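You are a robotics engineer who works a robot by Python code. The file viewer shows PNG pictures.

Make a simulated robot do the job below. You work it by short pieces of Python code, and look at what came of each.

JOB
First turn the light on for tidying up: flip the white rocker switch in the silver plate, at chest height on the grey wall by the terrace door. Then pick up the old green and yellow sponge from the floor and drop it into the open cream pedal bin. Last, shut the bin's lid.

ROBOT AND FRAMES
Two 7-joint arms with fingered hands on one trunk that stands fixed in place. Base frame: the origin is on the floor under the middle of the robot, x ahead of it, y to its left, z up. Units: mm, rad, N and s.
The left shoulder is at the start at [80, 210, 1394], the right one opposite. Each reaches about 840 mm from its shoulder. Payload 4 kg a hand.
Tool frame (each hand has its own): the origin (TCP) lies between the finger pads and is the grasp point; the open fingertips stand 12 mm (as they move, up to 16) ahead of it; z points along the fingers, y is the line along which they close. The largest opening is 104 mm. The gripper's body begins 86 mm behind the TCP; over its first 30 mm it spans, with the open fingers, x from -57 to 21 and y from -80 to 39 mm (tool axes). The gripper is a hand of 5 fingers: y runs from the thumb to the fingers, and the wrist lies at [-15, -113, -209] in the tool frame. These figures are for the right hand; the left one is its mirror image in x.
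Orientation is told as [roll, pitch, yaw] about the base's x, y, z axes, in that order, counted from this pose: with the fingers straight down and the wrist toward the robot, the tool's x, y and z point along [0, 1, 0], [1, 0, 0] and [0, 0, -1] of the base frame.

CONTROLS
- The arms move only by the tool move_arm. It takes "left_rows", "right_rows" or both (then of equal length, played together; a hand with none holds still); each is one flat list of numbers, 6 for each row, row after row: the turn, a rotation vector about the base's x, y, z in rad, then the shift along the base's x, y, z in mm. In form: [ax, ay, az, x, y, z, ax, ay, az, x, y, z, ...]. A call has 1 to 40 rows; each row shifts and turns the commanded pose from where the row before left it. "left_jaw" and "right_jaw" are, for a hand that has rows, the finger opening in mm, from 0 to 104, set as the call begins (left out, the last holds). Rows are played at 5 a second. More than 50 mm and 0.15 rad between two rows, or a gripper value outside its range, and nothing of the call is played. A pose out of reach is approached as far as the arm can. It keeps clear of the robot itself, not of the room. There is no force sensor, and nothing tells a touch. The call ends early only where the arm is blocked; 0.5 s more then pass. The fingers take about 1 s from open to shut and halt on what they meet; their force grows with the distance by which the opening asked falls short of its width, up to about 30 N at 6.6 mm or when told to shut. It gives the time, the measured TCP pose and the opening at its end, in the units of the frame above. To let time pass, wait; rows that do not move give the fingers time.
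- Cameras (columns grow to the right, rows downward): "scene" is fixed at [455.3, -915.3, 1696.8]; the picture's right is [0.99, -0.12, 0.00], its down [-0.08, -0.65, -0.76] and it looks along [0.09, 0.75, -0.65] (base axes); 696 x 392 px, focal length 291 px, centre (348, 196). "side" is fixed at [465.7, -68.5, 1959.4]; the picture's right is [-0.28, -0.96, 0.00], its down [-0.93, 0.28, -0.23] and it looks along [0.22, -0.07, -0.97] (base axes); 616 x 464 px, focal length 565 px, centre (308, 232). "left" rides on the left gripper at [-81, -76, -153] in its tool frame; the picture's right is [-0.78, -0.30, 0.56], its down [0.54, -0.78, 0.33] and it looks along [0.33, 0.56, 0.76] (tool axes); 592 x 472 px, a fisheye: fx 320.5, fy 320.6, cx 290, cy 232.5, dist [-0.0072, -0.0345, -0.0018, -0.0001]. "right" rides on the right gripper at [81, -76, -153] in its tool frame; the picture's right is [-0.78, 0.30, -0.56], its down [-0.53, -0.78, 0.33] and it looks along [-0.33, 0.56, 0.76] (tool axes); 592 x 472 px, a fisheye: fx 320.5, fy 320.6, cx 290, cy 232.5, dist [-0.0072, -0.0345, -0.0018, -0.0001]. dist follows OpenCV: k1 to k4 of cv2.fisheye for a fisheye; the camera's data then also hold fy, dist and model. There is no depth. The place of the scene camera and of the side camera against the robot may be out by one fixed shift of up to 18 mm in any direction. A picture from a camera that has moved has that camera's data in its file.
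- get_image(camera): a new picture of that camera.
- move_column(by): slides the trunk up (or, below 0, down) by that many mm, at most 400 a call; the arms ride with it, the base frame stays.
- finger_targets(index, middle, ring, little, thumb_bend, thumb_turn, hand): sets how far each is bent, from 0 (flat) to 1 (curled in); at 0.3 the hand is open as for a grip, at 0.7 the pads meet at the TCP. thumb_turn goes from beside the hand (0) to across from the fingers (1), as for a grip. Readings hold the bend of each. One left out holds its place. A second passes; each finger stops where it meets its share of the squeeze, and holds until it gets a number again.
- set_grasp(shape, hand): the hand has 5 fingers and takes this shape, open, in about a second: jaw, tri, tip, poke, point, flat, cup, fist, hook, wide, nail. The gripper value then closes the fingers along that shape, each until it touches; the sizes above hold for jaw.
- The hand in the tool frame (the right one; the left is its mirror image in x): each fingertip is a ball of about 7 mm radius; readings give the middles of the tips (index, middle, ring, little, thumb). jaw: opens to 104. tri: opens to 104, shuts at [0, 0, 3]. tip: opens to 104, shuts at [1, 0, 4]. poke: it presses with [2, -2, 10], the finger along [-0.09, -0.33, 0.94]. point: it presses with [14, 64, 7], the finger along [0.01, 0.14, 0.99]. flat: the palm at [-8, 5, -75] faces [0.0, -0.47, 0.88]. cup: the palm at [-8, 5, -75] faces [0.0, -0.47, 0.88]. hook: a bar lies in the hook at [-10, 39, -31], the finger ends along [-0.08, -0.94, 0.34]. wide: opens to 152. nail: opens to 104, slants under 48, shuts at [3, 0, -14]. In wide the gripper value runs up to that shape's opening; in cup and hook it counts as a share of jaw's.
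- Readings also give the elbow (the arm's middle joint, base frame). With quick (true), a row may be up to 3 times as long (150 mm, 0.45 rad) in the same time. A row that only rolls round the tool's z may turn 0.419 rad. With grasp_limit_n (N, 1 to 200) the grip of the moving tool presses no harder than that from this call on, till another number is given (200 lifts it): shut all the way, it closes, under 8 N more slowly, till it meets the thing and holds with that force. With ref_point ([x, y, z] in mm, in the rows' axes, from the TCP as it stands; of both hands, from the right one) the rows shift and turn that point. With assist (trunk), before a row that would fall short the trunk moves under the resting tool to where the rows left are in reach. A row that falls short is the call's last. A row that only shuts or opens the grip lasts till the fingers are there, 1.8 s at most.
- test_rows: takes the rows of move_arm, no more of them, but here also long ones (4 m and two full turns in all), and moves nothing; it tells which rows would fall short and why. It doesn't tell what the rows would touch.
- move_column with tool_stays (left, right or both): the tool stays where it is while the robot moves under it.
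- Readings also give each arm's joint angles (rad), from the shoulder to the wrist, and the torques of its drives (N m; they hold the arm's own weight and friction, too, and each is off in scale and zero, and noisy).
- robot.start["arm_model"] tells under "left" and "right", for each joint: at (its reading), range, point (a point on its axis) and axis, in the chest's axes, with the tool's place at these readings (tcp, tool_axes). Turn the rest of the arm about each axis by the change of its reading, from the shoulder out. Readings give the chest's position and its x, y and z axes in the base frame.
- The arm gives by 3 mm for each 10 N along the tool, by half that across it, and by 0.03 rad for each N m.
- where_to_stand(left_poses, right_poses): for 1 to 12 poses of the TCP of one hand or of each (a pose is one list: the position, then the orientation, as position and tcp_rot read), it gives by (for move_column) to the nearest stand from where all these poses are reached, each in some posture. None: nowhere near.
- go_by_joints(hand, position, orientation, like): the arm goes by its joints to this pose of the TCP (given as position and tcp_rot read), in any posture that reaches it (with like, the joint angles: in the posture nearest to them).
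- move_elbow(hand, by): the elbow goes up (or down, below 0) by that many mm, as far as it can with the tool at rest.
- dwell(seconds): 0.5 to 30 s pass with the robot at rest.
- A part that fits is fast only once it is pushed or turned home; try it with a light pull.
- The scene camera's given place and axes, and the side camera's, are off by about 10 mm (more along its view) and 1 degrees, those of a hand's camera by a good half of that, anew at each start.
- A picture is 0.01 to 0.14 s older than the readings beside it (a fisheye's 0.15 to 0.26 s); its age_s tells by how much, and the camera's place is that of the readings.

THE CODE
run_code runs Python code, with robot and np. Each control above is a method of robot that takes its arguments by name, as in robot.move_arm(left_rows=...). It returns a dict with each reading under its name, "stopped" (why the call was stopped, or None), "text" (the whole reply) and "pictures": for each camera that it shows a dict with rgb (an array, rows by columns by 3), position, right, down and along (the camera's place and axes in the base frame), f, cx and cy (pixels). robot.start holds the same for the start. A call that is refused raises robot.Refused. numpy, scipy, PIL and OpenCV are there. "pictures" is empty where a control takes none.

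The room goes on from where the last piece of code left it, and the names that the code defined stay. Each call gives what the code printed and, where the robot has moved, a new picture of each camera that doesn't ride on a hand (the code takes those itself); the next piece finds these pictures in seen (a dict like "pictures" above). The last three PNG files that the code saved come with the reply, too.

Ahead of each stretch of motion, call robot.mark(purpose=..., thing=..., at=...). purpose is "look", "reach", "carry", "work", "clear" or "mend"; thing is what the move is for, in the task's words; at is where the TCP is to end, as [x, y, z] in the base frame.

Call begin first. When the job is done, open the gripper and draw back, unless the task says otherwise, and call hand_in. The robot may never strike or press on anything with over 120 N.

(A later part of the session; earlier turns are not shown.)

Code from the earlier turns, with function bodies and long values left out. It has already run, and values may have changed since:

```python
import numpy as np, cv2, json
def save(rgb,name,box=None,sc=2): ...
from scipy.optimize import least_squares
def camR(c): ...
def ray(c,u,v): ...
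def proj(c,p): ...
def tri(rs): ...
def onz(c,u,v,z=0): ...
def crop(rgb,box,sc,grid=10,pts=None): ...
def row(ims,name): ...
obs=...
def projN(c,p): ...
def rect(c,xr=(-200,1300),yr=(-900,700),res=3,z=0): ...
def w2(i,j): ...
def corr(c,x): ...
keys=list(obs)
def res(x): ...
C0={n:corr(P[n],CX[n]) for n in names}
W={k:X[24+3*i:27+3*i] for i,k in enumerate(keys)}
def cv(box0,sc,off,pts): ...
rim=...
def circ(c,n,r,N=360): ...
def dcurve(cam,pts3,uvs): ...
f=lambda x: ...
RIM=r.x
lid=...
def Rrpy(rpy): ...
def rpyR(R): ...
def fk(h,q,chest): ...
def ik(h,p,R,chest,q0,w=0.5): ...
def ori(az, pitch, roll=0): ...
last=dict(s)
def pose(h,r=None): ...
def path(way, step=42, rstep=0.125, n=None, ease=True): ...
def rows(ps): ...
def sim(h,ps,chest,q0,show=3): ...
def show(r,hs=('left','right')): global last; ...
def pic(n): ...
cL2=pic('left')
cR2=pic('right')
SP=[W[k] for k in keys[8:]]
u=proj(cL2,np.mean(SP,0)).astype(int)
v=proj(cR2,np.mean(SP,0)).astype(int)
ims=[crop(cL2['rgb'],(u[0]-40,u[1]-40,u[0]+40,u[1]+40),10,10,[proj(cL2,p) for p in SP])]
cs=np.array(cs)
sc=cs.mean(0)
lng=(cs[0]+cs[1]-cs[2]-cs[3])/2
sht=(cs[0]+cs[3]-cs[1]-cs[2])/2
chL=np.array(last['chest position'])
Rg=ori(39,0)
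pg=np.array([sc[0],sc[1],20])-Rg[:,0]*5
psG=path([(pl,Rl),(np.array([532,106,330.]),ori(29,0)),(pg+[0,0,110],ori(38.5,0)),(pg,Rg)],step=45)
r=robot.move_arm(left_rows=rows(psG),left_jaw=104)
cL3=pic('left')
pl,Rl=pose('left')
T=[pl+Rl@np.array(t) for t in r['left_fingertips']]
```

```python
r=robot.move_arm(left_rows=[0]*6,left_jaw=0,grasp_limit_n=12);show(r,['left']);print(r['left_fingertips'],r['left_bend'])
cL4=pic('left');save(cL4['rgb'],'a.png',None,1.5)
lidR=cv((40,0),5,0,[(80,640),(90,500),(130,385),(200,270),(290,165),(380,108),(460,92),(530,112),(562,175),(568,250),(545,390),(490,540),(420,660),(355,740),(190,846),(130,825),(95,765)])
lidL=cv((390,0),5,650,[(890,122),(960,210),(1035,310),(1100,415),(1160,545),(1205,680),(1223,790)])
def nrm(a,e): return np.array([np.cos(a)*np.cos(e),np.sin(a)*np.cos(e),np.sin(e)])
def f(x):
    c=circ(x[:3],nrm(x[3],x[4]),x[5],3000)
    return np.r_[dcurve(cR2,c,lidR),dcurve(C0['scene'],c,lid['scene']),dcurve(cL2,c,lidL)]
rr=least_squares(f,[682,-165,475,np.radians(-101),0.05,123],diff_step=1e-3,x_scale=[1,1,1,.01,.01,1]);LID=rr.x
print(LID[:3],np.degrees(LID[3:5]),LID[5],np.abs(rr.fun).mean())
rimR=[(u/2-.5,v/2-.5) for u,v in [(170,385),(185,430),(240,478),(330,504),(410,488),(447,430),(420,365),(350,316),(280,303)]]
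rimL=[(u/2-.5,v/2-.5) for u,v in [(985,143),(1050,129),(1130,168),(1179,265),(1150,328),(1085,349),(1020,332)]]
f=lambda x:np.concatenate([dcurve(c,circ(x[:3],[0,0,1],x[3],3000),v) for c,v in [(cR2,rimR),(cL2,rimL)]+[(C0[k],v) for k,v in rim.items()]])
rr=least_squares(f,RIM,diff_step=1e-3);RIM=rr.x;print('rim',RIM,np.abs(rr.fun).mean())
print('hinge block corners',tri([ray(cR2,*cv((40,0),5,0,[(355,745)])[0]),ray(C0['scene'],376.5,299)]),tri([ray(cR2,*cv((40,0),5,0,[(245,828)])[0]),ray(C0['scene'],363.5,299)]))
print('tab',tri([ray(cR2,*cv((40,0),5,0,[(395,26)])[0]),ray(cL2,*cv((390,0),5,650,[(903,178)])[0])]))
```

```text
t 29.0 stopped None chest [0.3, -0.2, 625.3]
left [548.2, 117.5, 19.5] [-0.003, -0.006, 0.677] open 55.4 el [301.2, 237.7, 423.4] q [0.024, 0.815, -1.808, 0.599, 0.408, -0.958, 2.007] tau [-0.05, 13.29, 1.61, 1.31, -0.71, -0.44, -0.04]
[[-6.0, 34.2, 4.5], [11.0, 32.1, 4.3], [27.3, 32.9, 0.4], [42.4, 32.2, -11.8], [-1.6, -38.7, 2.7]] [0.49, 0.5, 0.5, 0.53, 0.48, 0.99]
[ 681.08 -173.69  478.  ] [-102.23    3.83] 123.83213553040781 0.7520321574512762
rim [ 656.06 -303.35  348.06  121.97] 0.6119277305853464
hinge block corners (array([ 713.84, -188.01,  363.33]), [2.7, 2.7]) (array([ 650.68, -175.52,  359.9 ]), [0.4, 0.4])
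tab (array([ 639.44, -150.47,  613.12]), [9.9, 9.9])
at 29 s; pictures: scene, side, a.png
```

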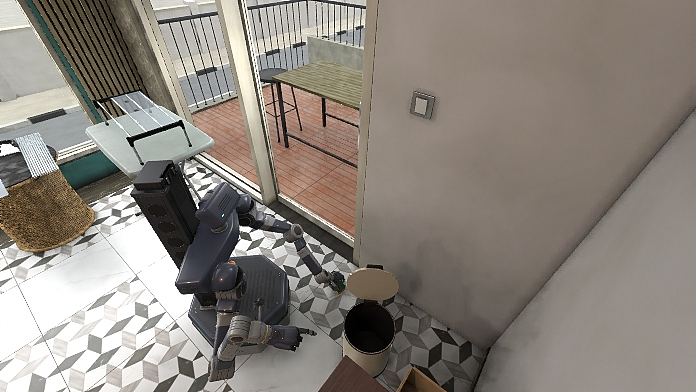

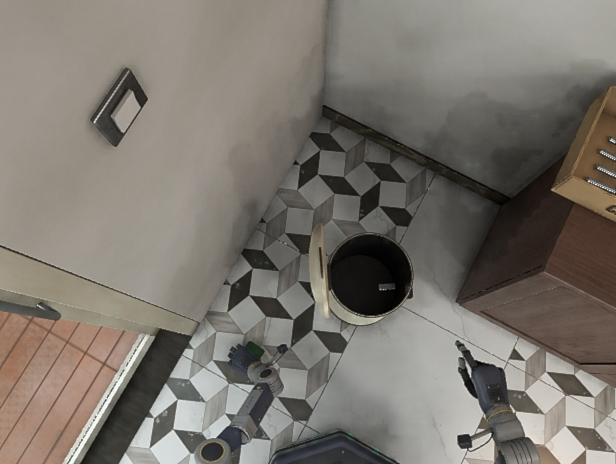

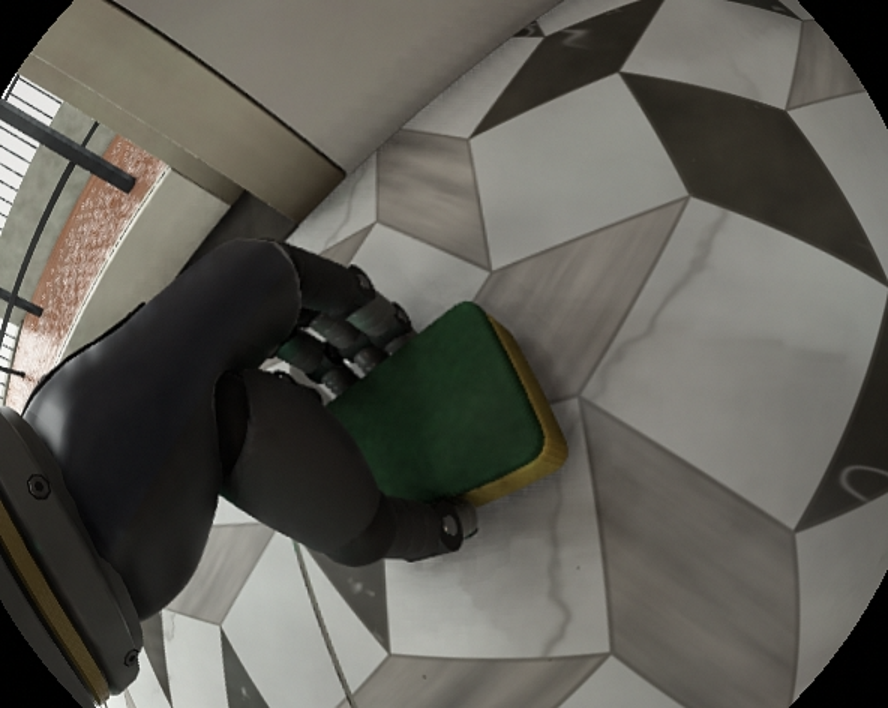

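```python
aH=np.array([np.cos(np.radians(-11.7)),np.sin(np.radians(-11.7)),0]);uH=np.array([aH[1],-aH[0],0])  # uH: hinge -> bin centre
BC=np.array([656.5,-303.8,0]);HZ=355.;H=BC-uH*125+[0,0,HZ]
def lidframe(th):
    th=np.radians(th);e=uH*np.cos(th)+np.array([0,0,np.sin(th)]);m=-uH*np.sin(th)+np.array([0,0,np.cos(th)]);return e,m
e,m=lidframe(93.8);print('hinge',H,'lid centre model',H+e*124,'fit',LID[:3])
def dlid(p,th=93.8):
    e,m=lidframe(th);q=p-(H+e*124);h=q@m;rad=np.hypot(q@e,q@aH)
    top=12+14*max(0,1-(min(rad,125)/125)**2)
    d1=np.hypot(max(rad-125,0),max(h-top,-h-2,0))
    d2=np.linalg.norm(np.maximum([abs(q@aH)-40,abs(q@e-130)-16,abs(h-6)-5],0))
    return min(d1,d2)
def dbin(p):
    rad=np.hypot(*(p-BC)[:2]);return np.hypot(max(abs(rad-119)-5,0),max(p[2]-350,0))
def handsph(op,sponge=False):
    f=op/2+7;S=[]
    for x,z in [(-6,4),(11,4),(28,0),(43,-14)]:
        S+=[((x,f,z),8),((x,(f+50)/2+4,z-22),11),((x,42,-62),14)]
    S+=[((0,-f,2),8),((0,-f/2-25,-28),13),((0,-45,-65),18),((8,-35,-100),26),((15,0,-90),32),((15,-35,-115),40),((15,-65,-150),46),((15,-113,-209),52),((-81,-76,-153),32),((-45,-85,-165),20)]
    if sponge: S+=[((x,y,5),20) for x in (-30,5,38) for y in (-18,18)]
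    return S
pr,Rr_=pose('right')
RH=[(pr+Rr_@np.array(k),rad) for k,rad in [((14,64,0),10),((-10,10,-50),45),((-15,-50,-130),48),((-15,-113,-209),55),((81,-76,-153),32)]]
def clear(ps,sm,op,sponge=False,th=None,every=1):
    for i,((p,R),(q,J)) in enumerate(zip(ps,sm)):
        S=[(p+R@np.array(k),rad,k) for k,rad in handsph(op,sponge)]+[(J[3]+(J[5]-J[3])*t,50,'fore') for t in (0,.25,.5,.75)]
        t=93.8 if th is None else th[i]
        a=min(((dlid(c,t)-rad,k) for c,rad,k in S),key=lambda x:x[0]);b=min(dbin(c)-rad for c,rad,k in S)
        rh=min(np.linalg.norm(c-c2)-rad-r2 for c,rad,k in S for c2,r2 in RH)
        if i%every==0: print(i,p.round(0),'lid',round(a[0]),a[1],'bin',round(b),'rh',round(rh),'q',q.round(1),'el',J[3].round(0))
pl,Rl=pose('left')
drop=(np.array([640,-300,410.]),ori(-25,30))
psC=path([(pl,Rl),(pl+[-6,-6,110],ori(34,2)),(np.array([468,-30,375.]),ori(2,10)),(np.array([478,-205,440.]),ori(-20,18)),drop],step=45)
sm=sim('left',psC,chL,last['left_joint angles'],0);clear(psC,sm,60,True)
print(robot.test_rows(left_rows=rows(psC))['text'])
```

```text
hinge [ 681.85 -181.4   355.  ] lid centre model [ 683.51 -173.35  478.73] fit [ 681.08 -173.69  478.  ]
0 [548. 118.  20.] lid 237 (-81, -76, -153) bin 176 rh 534 q [-0.   0.8 -1.8  0.6  0.4 -0.9  2. ] el [299. 230. 423.]
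1 [548. 117.  37.] lid 225 (-81, -76, -153) bin 176 rh 524 q [ 0.1  0.8 -1.8  0.7  0.4 -1.   2. ] el [302. 246. 430.]
2 [547. 116.  72.] lid 202 (-81, -76, -153) bin 176 rh 504 q [ 0.2  0.9 -1.9  0.9  0.4 -1.1  2. ] el [308. 271. 443.]
3 [544. 113. 116.] lid 176 (-81, -76, -153) bin 176 rh 480 q [ 0.3  1.  -1.9  1.1  0.4 -1.2  1.9] el [314. 294. 460.]
4 [538. 107. 159.] lid 154 (-81, -76, -153) bin 176 rh 456 q [ 0.3  1.  -1.9  1.2  0.4 -1.3  1.9] el [319. 311. 478.]
5 [528.  96. 200.] lid 136 (-81, -76, -153) bin 175 rh 425 q [ 0.3  1.1 -1.9  1.4  0.4 -1.4  1.9] el [324. 321. 495.]
6 [517.  81. 240.] lid 126 (-81, -76, -153) bin 179 rh 394 q [ 0.4  1.2 -1.9  1.5  0.4 -1.5  1.9] el [331. 326. 512.]
7 [505.  62. 278.] lid 123 (-81, -76, -153) bin 190 rh 362 q [ 0.3  1.2 -1.8  1.6  0.5 -1.5  1.8] el [338. 325. 529.]
8 [492.  38. 312.] lid 129 (-81, -76, -153) bin 202 rh 331 q [ 0.3  1.3 -1.8  1.7  0.5 -1.6  1.8] el [347. 316. 544.]
9 [480.   9. 343.] lid 143 (-81, -76, -153) bin 181 rh 296 q [ 0.2  1.3 -1.7  1.8  0.5 -1.6  1.7] el [356. 301. 559.]
10 [470. -24. 370.] lid 115 (-6, 42, -62) bin 159 rh 255 q [ 0.2  1.4 -1.7  1.8  0.6 -1.6  1.7] el [364. 281. 572.]
11 [462. -60. 393.] lid 87 (-6, 42, -62) bin 139 rh 216 q [ 0.1  1.4 -1.6  1.8  0.6 -1.6  1.7] el [371. 256. 584.]
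12 [ 457. -100.  412.] lid 63 (-6, 47.5, -18) bin 122 rh 181 q [-0.   1.5 -1.6  1.7  0.6 -1.6  1.6] el [375. 229. 594.]
13 [ 458. -141.  427.] lid 51 (11, 47.5, -18) bin 109 rh 150 q [-0.1  1.5 -1.6  1.7  0.6 -1.5  1.5] el [377. 203. 603.]
14 [ 467. -182.  437.] lid 36 (43, 47.5, -36) bin 96 rh 128 q [-0.2  1.5 -1.6  1.5  0.6 -1.4  1.5] el [375. 177. 608.]
15 [ 489. -220.  441.] lid 39 (43, 47.5, -36) bin 82 rh 112 q [-0.3  1.5 -1.6  1.4  0.6 -1.3  1.4] el [372. 155. 609.]
16 [ 522. -249.  437.] lid 48 (38, 18, 5) bin 64 rh 97 q [-0.3  1.5 -1.6  1.2  0.5 -1.2  1.4] el [368. 137. 605.]
17 [ 560. -269.  430.] lid 53 (38, -18, 5) bin 48 rh 95 q [-0.4  1.5 -1.6  1.   0.5 -1.   1.4] el [362. 119. 599.]
18 [ 600. -286.  420.] lid 55 (15, -35, -115) bin 46 rh 93 q [-0.5  1.5 -1.6  0.8  0.4 -0.9  1.3] el [354.  99. 591.]
19 [ 627. -295.  413.] lid 47 (15, -65, -150) bin 57 rh 99 q [-0.5  1.4 -1.6  0.6  0.4 -0.7  1.3] el [345.  81. 585.]
20 [ 640. -300.  410.] lid 44 (15, -65, -150) bin 63 rh 105 q [-0.6  1.4 -1.6  0.5  0.4 -0.7  1.3] el [339.  69. 582.]
every row is in reach
left fingertips at the last pose, as now bent (base frame): [[646.0, -308.0, 411.0], [650.0, -291.0, 408.0], [654.0, -274.0, 410.0], [653.0, -258.0, 422.0], [604.0, -284.0, 386.0]]
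at 31 s; pictures: scene, side
```

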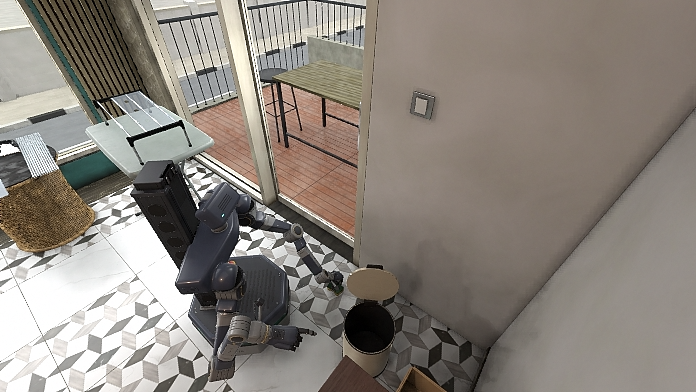

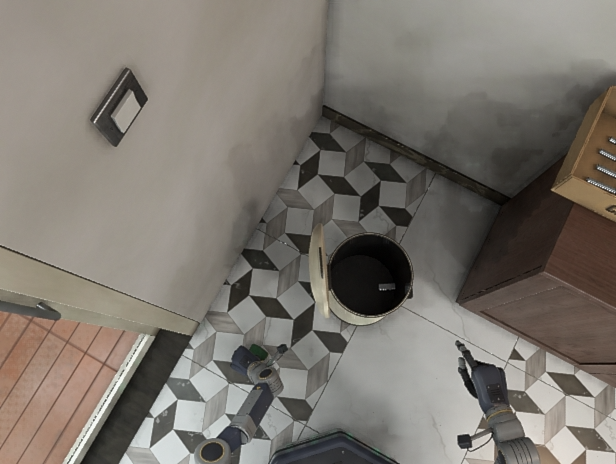

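```python
psC=path([(pl,Rl),(pl+[-6,-6,110],ori(34,2)),(np.array([464,-30,375.]),ori(2,10)),(np.array([470,-210,440.]),ori(-20,18)),drop],step=45)
robot.mark(purpose='carry',thing='green and yellow sponge into the pedal bin',at=[float(v) for v in drop[0]])
r=robot.move_arm(left_rows=rows(psC));show(r,['left']);print(r['left_fingertips'])
cL5=pic('left');cR5=pic('right');save(cL5['rgb'],'a.png',None,1.5);save(cR5['rgb'],'b.png',None,1.5)
```

```text
t 36.6 stopped None chest [0.8, -1.4, 626.0]
left [640.1, -296.8, 413.7] [-0.001, -0.516, -0.435] open 3.2 el [348.3, 78.1, 583.8] q [-0.531, 1.426, -1.62, 0.569, 0.426, -0.691, 1.3] tau [-0.24, 19.23, 2.75, 0.33, -0.8, 0.39, -0.05]
[[-5.3, 0.8, 3.4], [11.4, 0.7, 4.7], [27.8, 3.1, 1.4], [41.5, 2.3, -11.9], [-2.8, -34.0, 3.8]]
at 37 s; pictures: scene, side, a.png, b.png
```

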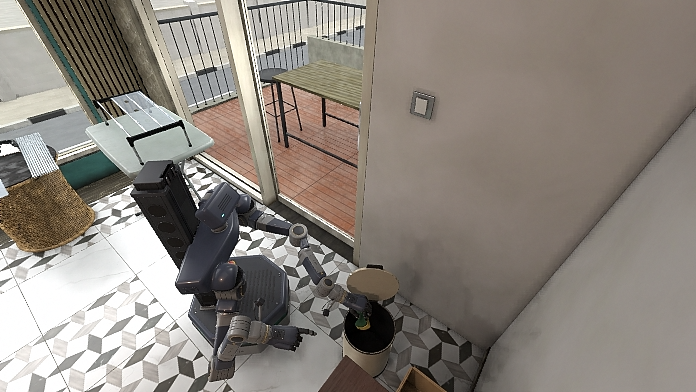

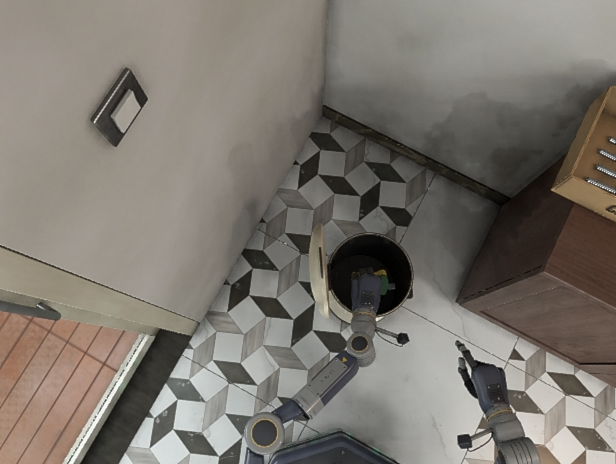

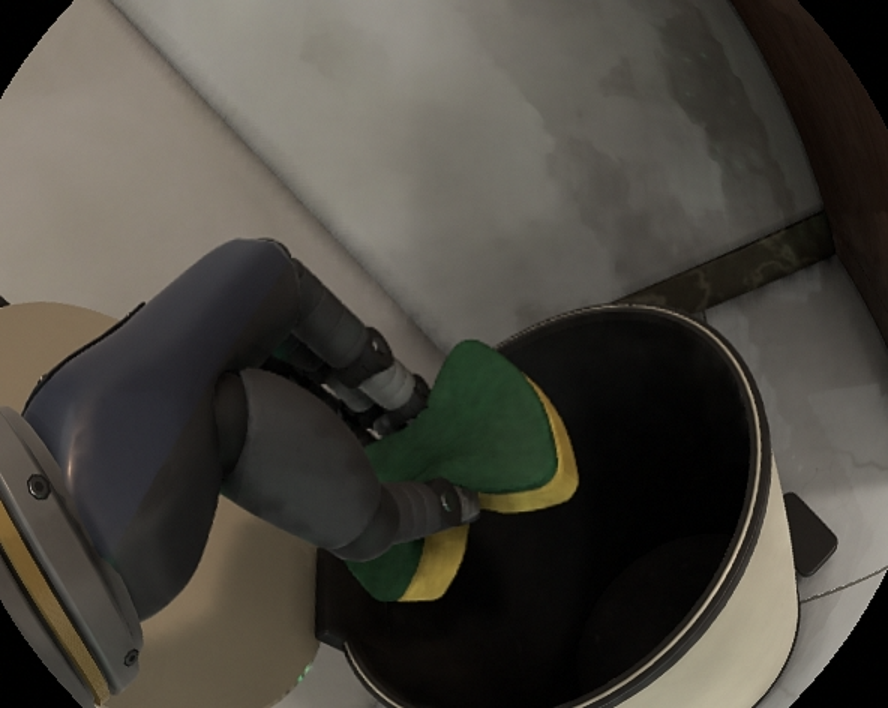

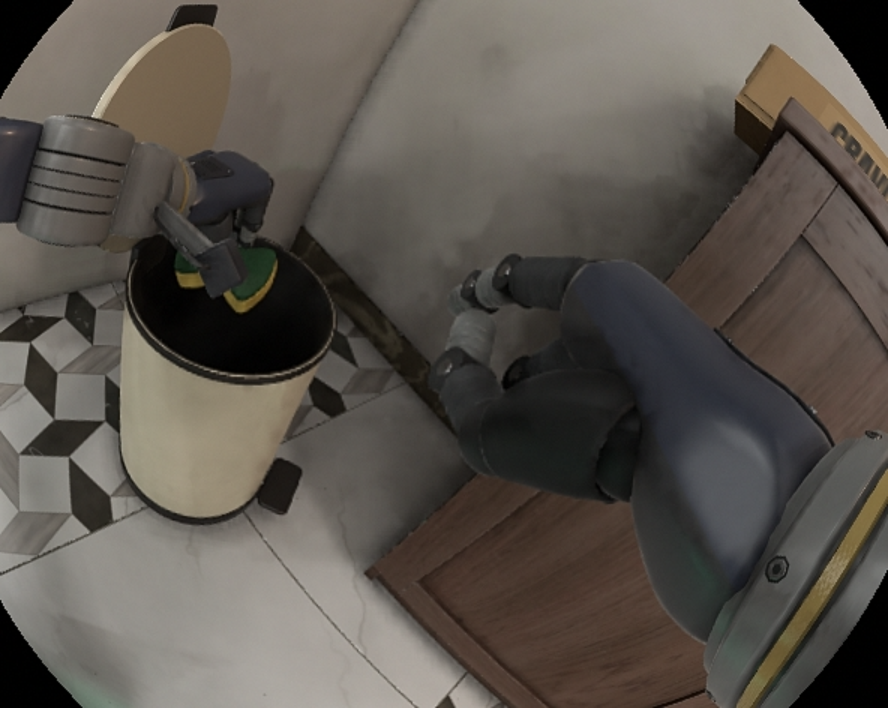

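```python
robot.mark(purpose='clear',thing='green and yellow sponge',at=[float(v) for v in drop[0]])
r=robot.move_arm(left_rows=[0]*6,left_jaw=100);show(r,['left']);print(r['left_fingertips'])
cL6=pic('left');cR6=pic('right');cS6=pic('side')
save(cL6['rgb'],'a.png',None,1.5)
row([crop(cR6['rgb'],(20,0,260,360),3,0),crop(cS6['rgb'],(295,210,425,360),7,0)],'b.png')
```

```text
t 37.8 stopped None chest [0.8, -1.5, 626.0]
left [639.7, -297.8, 413.2] [0.001, -0.517, -0.437] open 96.8 el [344.1, 77.0, 585.1] q [-0.534, 1.426, -1.618, 0.56, 0.428, -0.686, 1.297] tau [0.23, 18.9, 2.54, 1.12, -0.8, 0.37, -0.02]
[[-6.7, 56.9, 2.5], [11.3, 57.3, 3.2], [27.8, 58.4, -0.1], [42.8, 53.5, -17.7], [-0.1, -58.1, 1.5]]
at 38 s; pictures: scene, side, a.png, b.png
```

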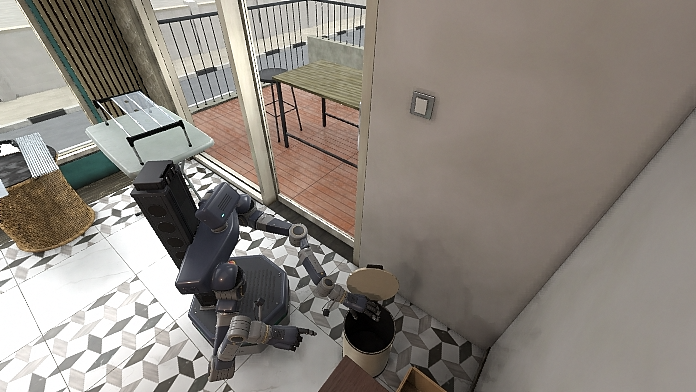

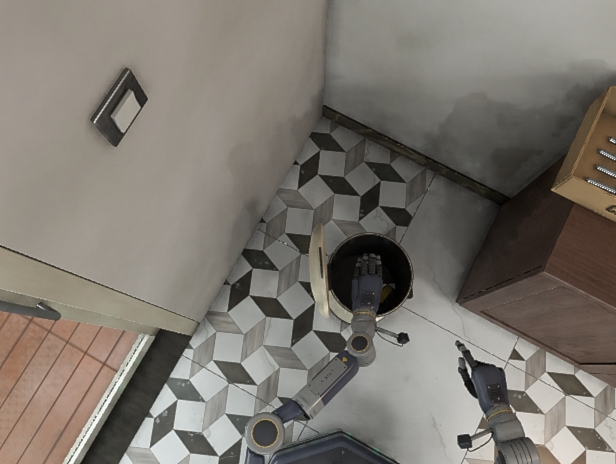

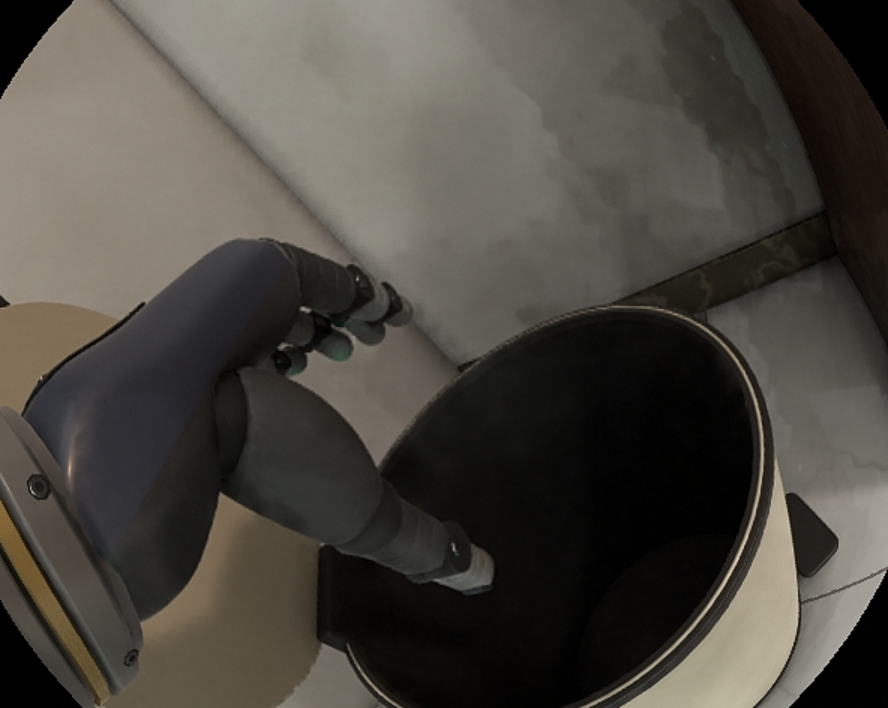

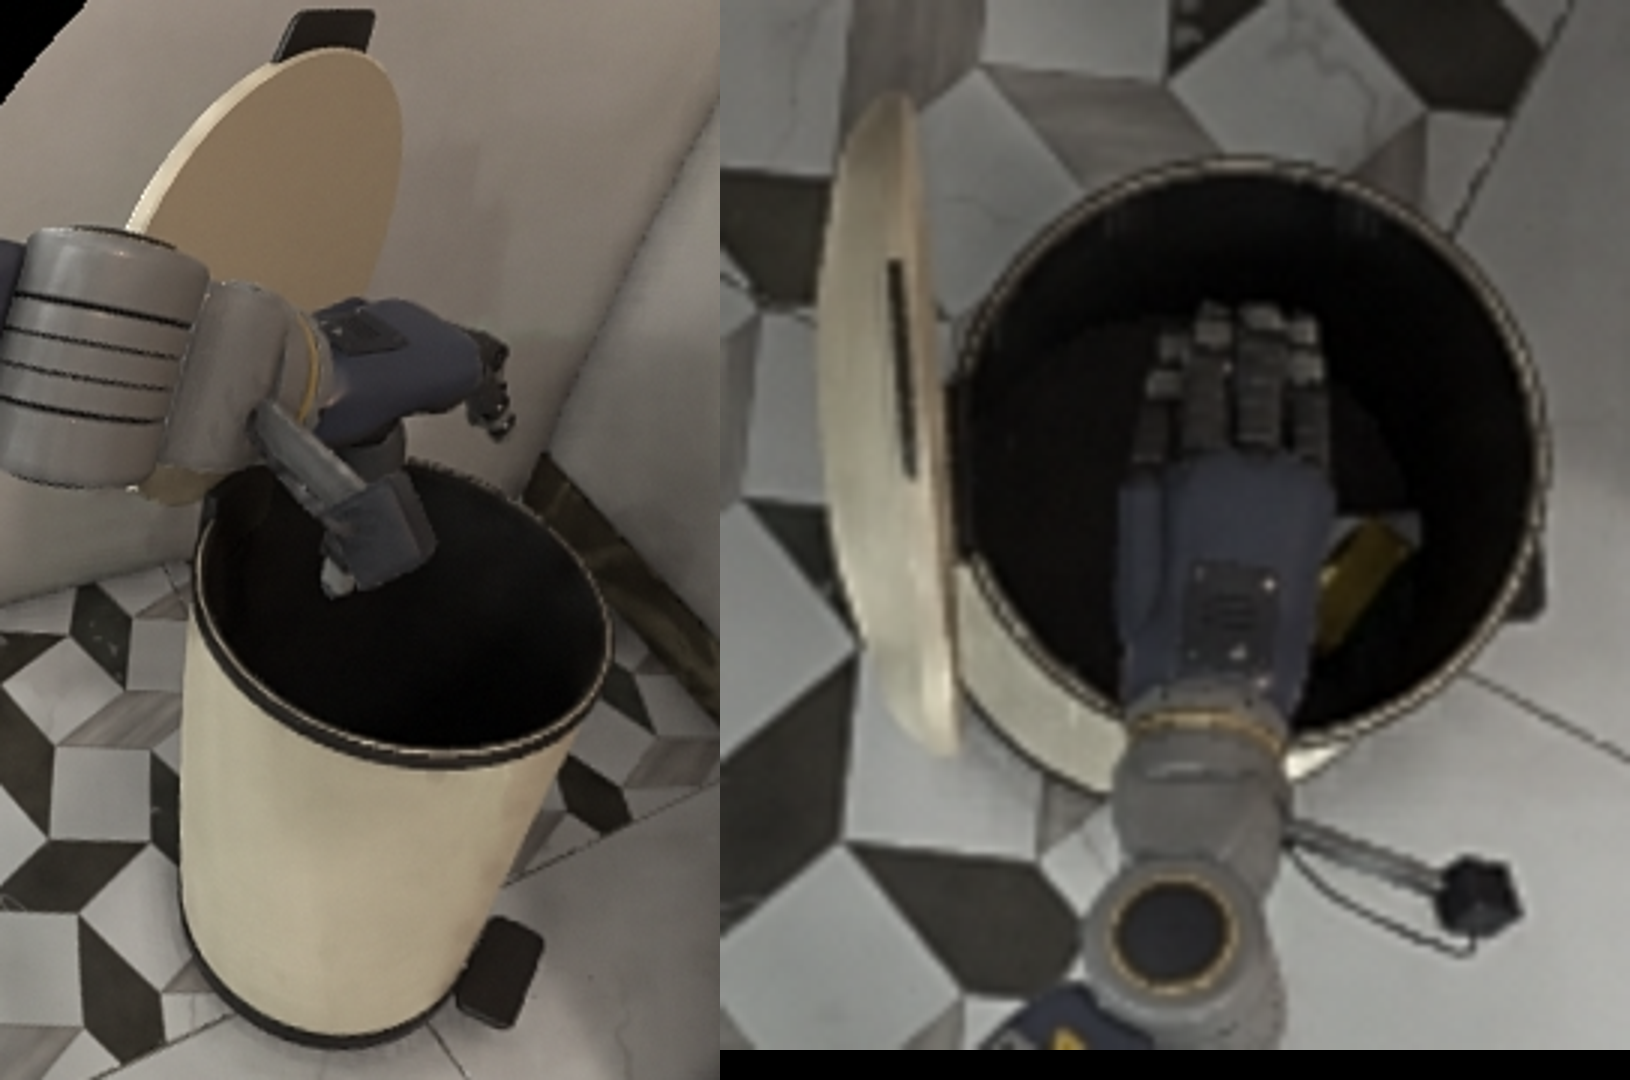

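```python
def lidpose(th,gap=0,r=None,s_=-50):
    f=np.clip(1-th/94,0,1);R=ori(-45+5*f,50-14*f)
    r=195-22*f if r is None else r
    e,m=lidframe(th);rad=np.hypot(r-124,s_);top=12+14*(1-(rad/125)**2)
    c=H+e*r+aH*s_+m*(top+gap)
    # lowest fingertip along m
    k=min([np.array(k) for k,rd in handsph(6)[:13] if rd==8],key=lambda k:(R@k)@m)
    return c+m*7.5-R@np.array([-3,0,4.])-m*((R@(k-np.array([-3,0,4.])))@m),R
pl,Rl=pose('left')
preL=lidpose(93.8,22)
psA=path([(pl,Rl),(np.array([545,-250,480.]),ori(-28,35)),(np.array([505,-150,560.]),ori(-36,43)),(np.array([565,-85,570.]),ori(-42,48)),preL],step=42)
sm=sim('left',psA,chL,last['left_joint angles'],0);clear(psA,sm,40)
ths=list(np.linspace(93.8,0,14));psP=[lidpose(t) for t in ths]
sm2=sim('left',psP,chL,sm[-1][0],0);clear(psP,sm2,6,th=ths)
print(robot.test_rows(left_rows=rows(psA+psP))['text'])
```

```text
0 [ 640. -298.  413.] lid 42 (15, -65, -150) bin 71 rh 104 q [-0.6  1.4 -1.6  0.5  0.4 -0.7  1.3] el [340.  72. 583.]
1 [ 627. -293.  421.] lid 44 (15, -65, -150) bin 70 rh 100 q [-0.5  1.4 -1.6  0.7  0.4 -0.7  1.3] el [349.  88. 586.]
2 [ 601. -282.  437.] lid 50 (15, -35, -115) bin 70 rh 99 q [-0.4  1.5 -1.6  0.9  0.3 -0.8  1.4] el [359. 113. 591.]
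3 [ 571. -267.  458.] lid 58 (15, -35, -115) bin 84 rh 107 q [-0.3  1.5 -1.6  1.1  0.3 -1.   1.4] el [368. 139. 599.]
4 [ 544. -249.  481.] lid 50 (43, 42, -62) bin 108 rh 116 q [-0.2  1.5 -1.6  1.3  0.3 -1.1  1.5] el [373. 164. 607.]
5 [ 522. -227.  505.] lid 42 (43, 27.0, -14) bin 139 rh 127 q [-0.1  1.5 -1.6  1.5  0.3 -1.1  1.5] el [377. 192. 616.]
6 [ 506. -200.  530.] lid 39 (43, 27.0, -14) bin 172 rh 133 q [-0.   1.6 -1.6  1.7  0.3 -1.1  1.5] el [377. 226. 625.]
7 [ 502. -167.  552.] lid 45 (28, 27.0, 0) bin 201 rh 160 q [ 0.1  1.6 -1.6  1.8  0.2 -1.1  1.5] el [372. 270. 632.]
8 [ 513. -132.  566.] lid 48 (28, 27.0, 0) bin 220 rh 202 q [ 0.3  1.6 -1.5  1.9  0.2 -0.9  1.4] el [358. 319. 633.]
9 [ 538. -101.  571.] lid 46 (11, 27.0, 4) bin 229 rh 248 q [ 0.4  1.6 -1.5  1.8  0.2 -0.7  1.4] el [339. 357. 627.]
10 [573. -83. 569.] lid 37 (-6, 27.0, 4) bin 227 rh 287 q [ 0.5  1.5 -1.6  1.7  0.2 -0.5  1.4] el [330. 373. 618.]
11 [611. -87. 560.] lid 27 (-6, 27.0, 4) bin 210 rh 310 q [ 0.5  1.5 -1.6  1.6  0.1 -0.3  1.4] el [336. 362. 607.]
12 [635. -95. 552.] lid 20 (-6, 27.0, 4) bin 197 rh 321 q [ 0.4  1.5 -1.6  1.4  0.1 -0.3  1.4] el [344. 347. 600.]
13 [ 647. -100.  548.] lid 17 (-6, 27.0, 4) bin 191 rh 326 q [ 0.4  1.5 -1.6  1.4  0.1 -0.2  1.4] el [348. 339. 596.]
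0 [ 642. -122.  550.] lid 0 (-6, 10.0, 4) bin 193 rh 307 q [ 0.3  1.5 -1.5  1.4  0.1 -0.3  1.4] el [354. 323. 594.]
1 [ 637. -146.  552.] lid 0 (-6, 10.0, 4) bin 189 rh 283 q [ 0.2  1.5 -1.6  1.3  0.1 -0.3  1.4] el [362. 303. 604.]
2 [ 632. -171.  552.] lid 0 (-6, 10.0, 4) bin 186 rh 261 q [ 0.2  1.5 -1.6  1.3  0.2 -0.4  1.4] el [369. 282. 611.]
3 [ 627. -195.  548.] lid 0 (-6, 10.0, 4) bin 181 rh 238 q [ 0.1  1.5 -1.6  1.3  0.2 -0.4  1.4] el [373. 259. 614.]
4 [ 622. -218.  541.] lid 0 (-6, 10.0, 4) bin 175 rh 213 q [ 0.   1.5 -1.6  1.2  0.2 -0.5  1.4] el [376. 237. 614.]
5 [ 618. -240.  531.] lid 0 (-6, 10.0, 4) bin 167 rh 189 q [-0.1  1.5 -1.6  1.2  0.2 -0.5  1.4] el [377. 214. 612.]
6 [ 614. -261.  519.] lid 0 (-6, 10.0, 4) bin 156 rh 167 q [-0.1  1.5 -1.6  1.1  0.2 -0.5  1.4] el [377. 193. 607.]
7 [ 610. -279.  504.] lid 0 (0, -10.0, 2) bin 142 rh 147 q [-0.2  1.5 -1.6  1.   0.2 -0.5  1.4] el [374. 173. 601.]
8 [ 607. -295.  488.] lid -1 (0, -10.0, 2) bin 128 rh 132 q [-0.3  1.5 -1.6  1.   0.2 -0.5  1.4] el [371. 155. 595.]
9 [ 604. -308.  471.] lid -1 (0, -10.0, 2) bin 113 rh 120 q [-0.3  1.4 -1.6  0.9  0.2 -0.5  1.4] el [366. 139. 588.]
10 [ 602. -318.  452.] lid -1 (0, -10.0, 2) bin 95 rh 113 q [-0.4  1.4 -1.6  0.8  0.2 -0.5  1.4] el [361. 124. 580.]
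11 [ 600. -327.  433.] lid -1 (0, -10.0, 2) bin 77 rh 111 q [-0.4  1.4 -1.6  0.8  0.2 -0.5  1.4] el [356. 111. 572.]
12 [ 599. -333.  412.] lid -1 (0, -10.0, 2) bin 58 rh 114 q [-0.5  1.4 -1.6  0.7  0.1 -0.5  1.4] el [349.  99. 564.]
13 [ 598. -337.  392.] lid 0 (0, -10.0, 2) bin 39 rh 122 q [-0.5  1.3 -1.6  0.6  0.1 -0.5  1.5] el [343.  89. 556.]
every row is in reach
left fingertips at the last pose, as now bent (base frame): [[629.0, -373.0, 421.0], [640.0, -359.0, 421.0], [650.0, -346.0, 423.0], [649.0, -326.0, 434.0], [562.0, -309.0, 354.0]]
at 39 s; pictures: scene, side
```

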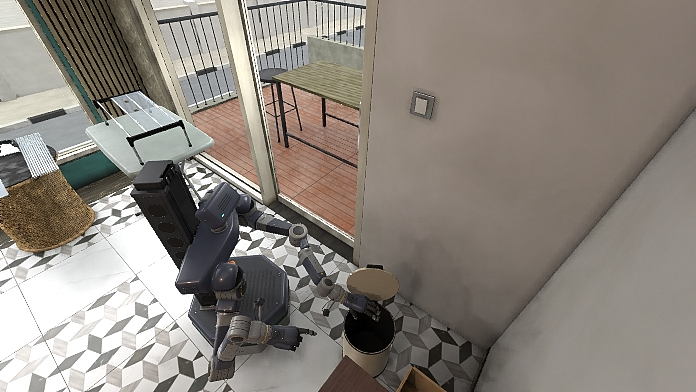

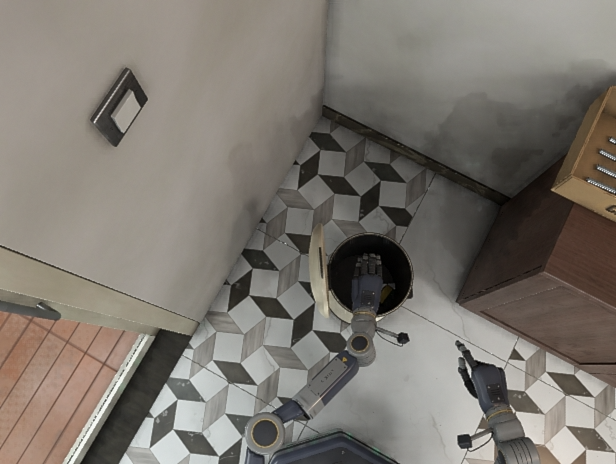

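```python
robot.mark(purpose='reach',thing="bin's lid",at=[float(v) for v in preL[0]])
r=robot.move_arm(left_rows=rows(psA),left_jaw=5);show(r,['left']);print(preL[0],r['left_fingertips'])
cL7=pic('left');cR7=pic('right');cS7=pic('side')
save(cL7['rgb'],'a.png',None,1.5)
g=(255*(cS7['rgb']/255.)**0.6).astype(np.uint8)
row([crop(cR7['rgb'],(0,0,260,360),3,0),crop(g,(275,210,425,360),7,0)],'b.png')
```

```text
t 42.2 stopped None chest [1.6, -1.3, 624.2]
left [645.6, -100.9, 543.4] [-0.001, -0.872, -0.785] open 5.6 el [351.0, 342.8, 599.0] q [0.384, 1.485, -1.58, 1.395, 0.054, -0.227, 1.443] tau [-0.11, 14.6, 6.15, 1.37, -0.34, 0.05, -0.06]
[ 646.65 -100.31  548.43] [[-6.2, 9.7, 4.4], [11.3, 10.2, 3.6], [27.5, 10.1, -0.1], [42.7, 11.8, -11.9], [0.2, -10.0, 3.2]]
at 42 s; pictures: scene, side, a.png, b.png
```

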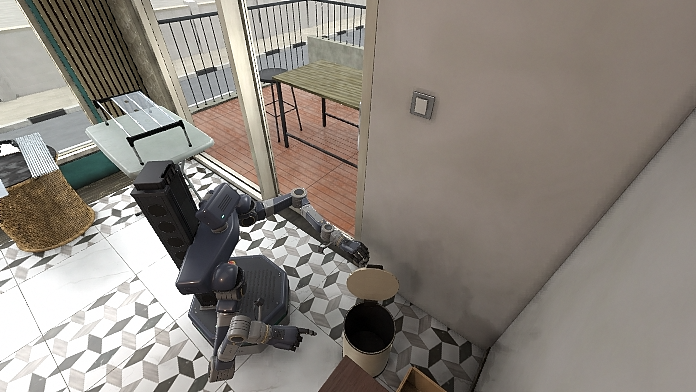

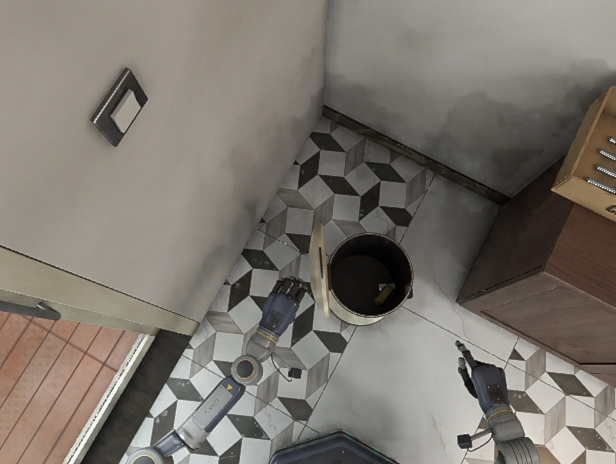

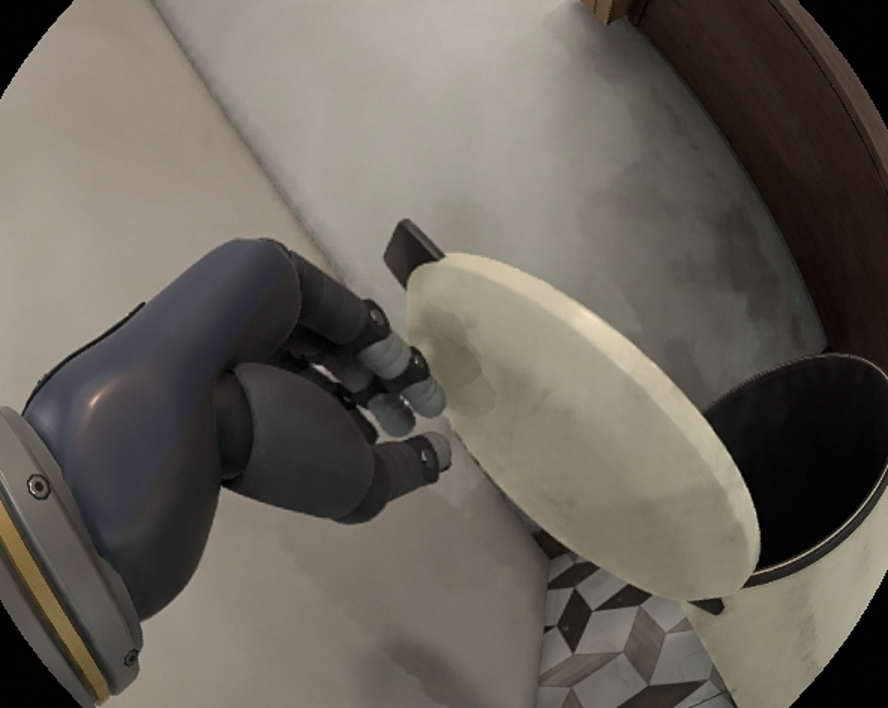

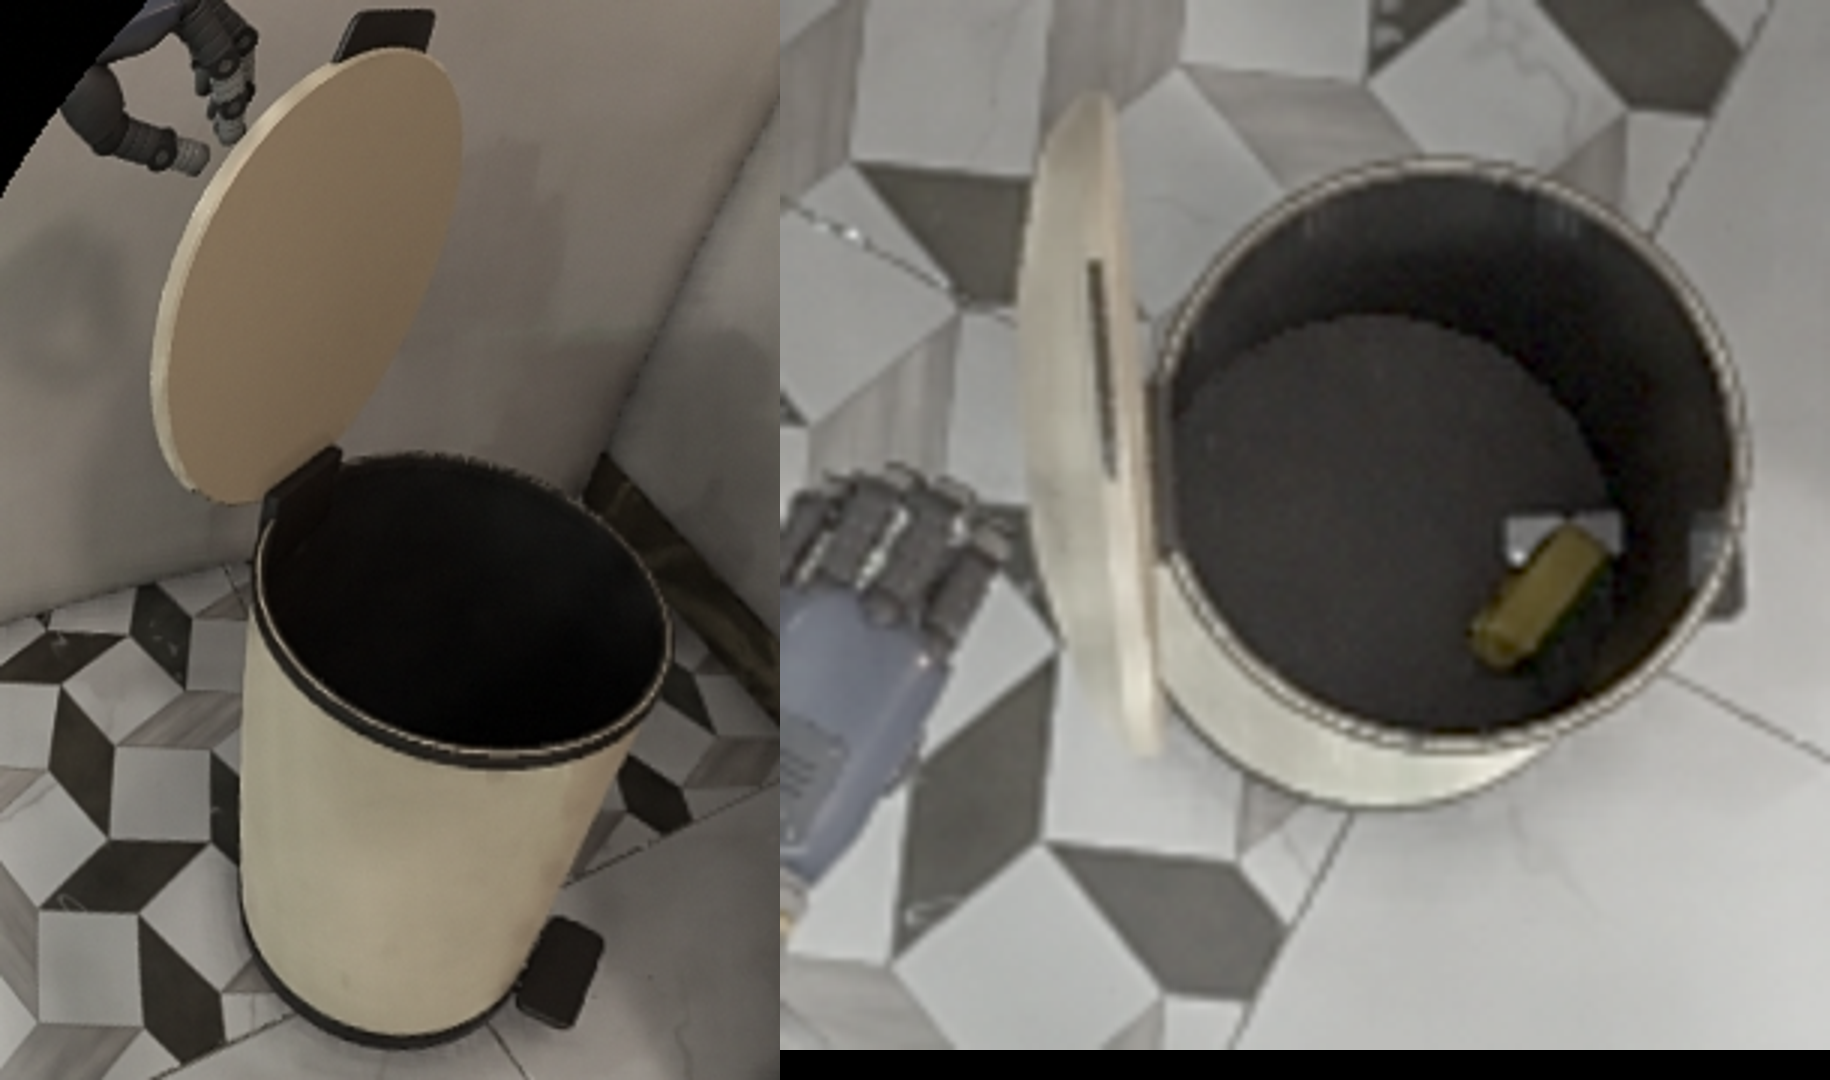

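```python
pl,Rl=pose('left')
ps1=[(pl,Rl),lidpose(93.8,11),lidpose(93.8,0)]+[lidpose(t) for t in (90,85.5,80.5,75,69,64,61)]
robot.mark(purpose='work',thing="bin's lid",at=[float(v) for v in ps1[-1][0]])
r=robot.move_arm(left_rows=rows(ps1));show(r,['left']);print(ps1[-1][0],r['left_fingertips'])
cL8=pic('left');cR8=pic('right');cS8=pic('side')
save(cL8['rgb'],'a.png',None,1.5)
row([crop(cR8['rgb'],(0,0,300,360),3,0),crop(cS8['rgb'],(275,210,435,360),6,0,projN(cS8,circ(RIM[:3],[0,0,1],RIM[3],30)))],'b.png')
```

```text
t 44.5 stopped None chest [1.3, -0.6, 622.1]
left [617.3, -231.2, 537.4] [-0.006, -0.791, -0.748] open 6.1 el [381.9, 225.0, 627.4] q [-0.01, 1.581, -1.653, 1.223, 0.183, -0.48, 1.478] tau [0.35, 15.92, 5.81, 0.3, -0.7, 0.18, -0.09]
[ 619.74 -230.6   536.02] [[-5.5, 8.7, 4.0], [11.3, 10.2, 3.6], [27.5, 10.1, -0.1], [42.7, 11.8, -11.9], [0.2, -10.0, 3.2]]
at 45 s; pictures: scene, side, a.png, b.png
```

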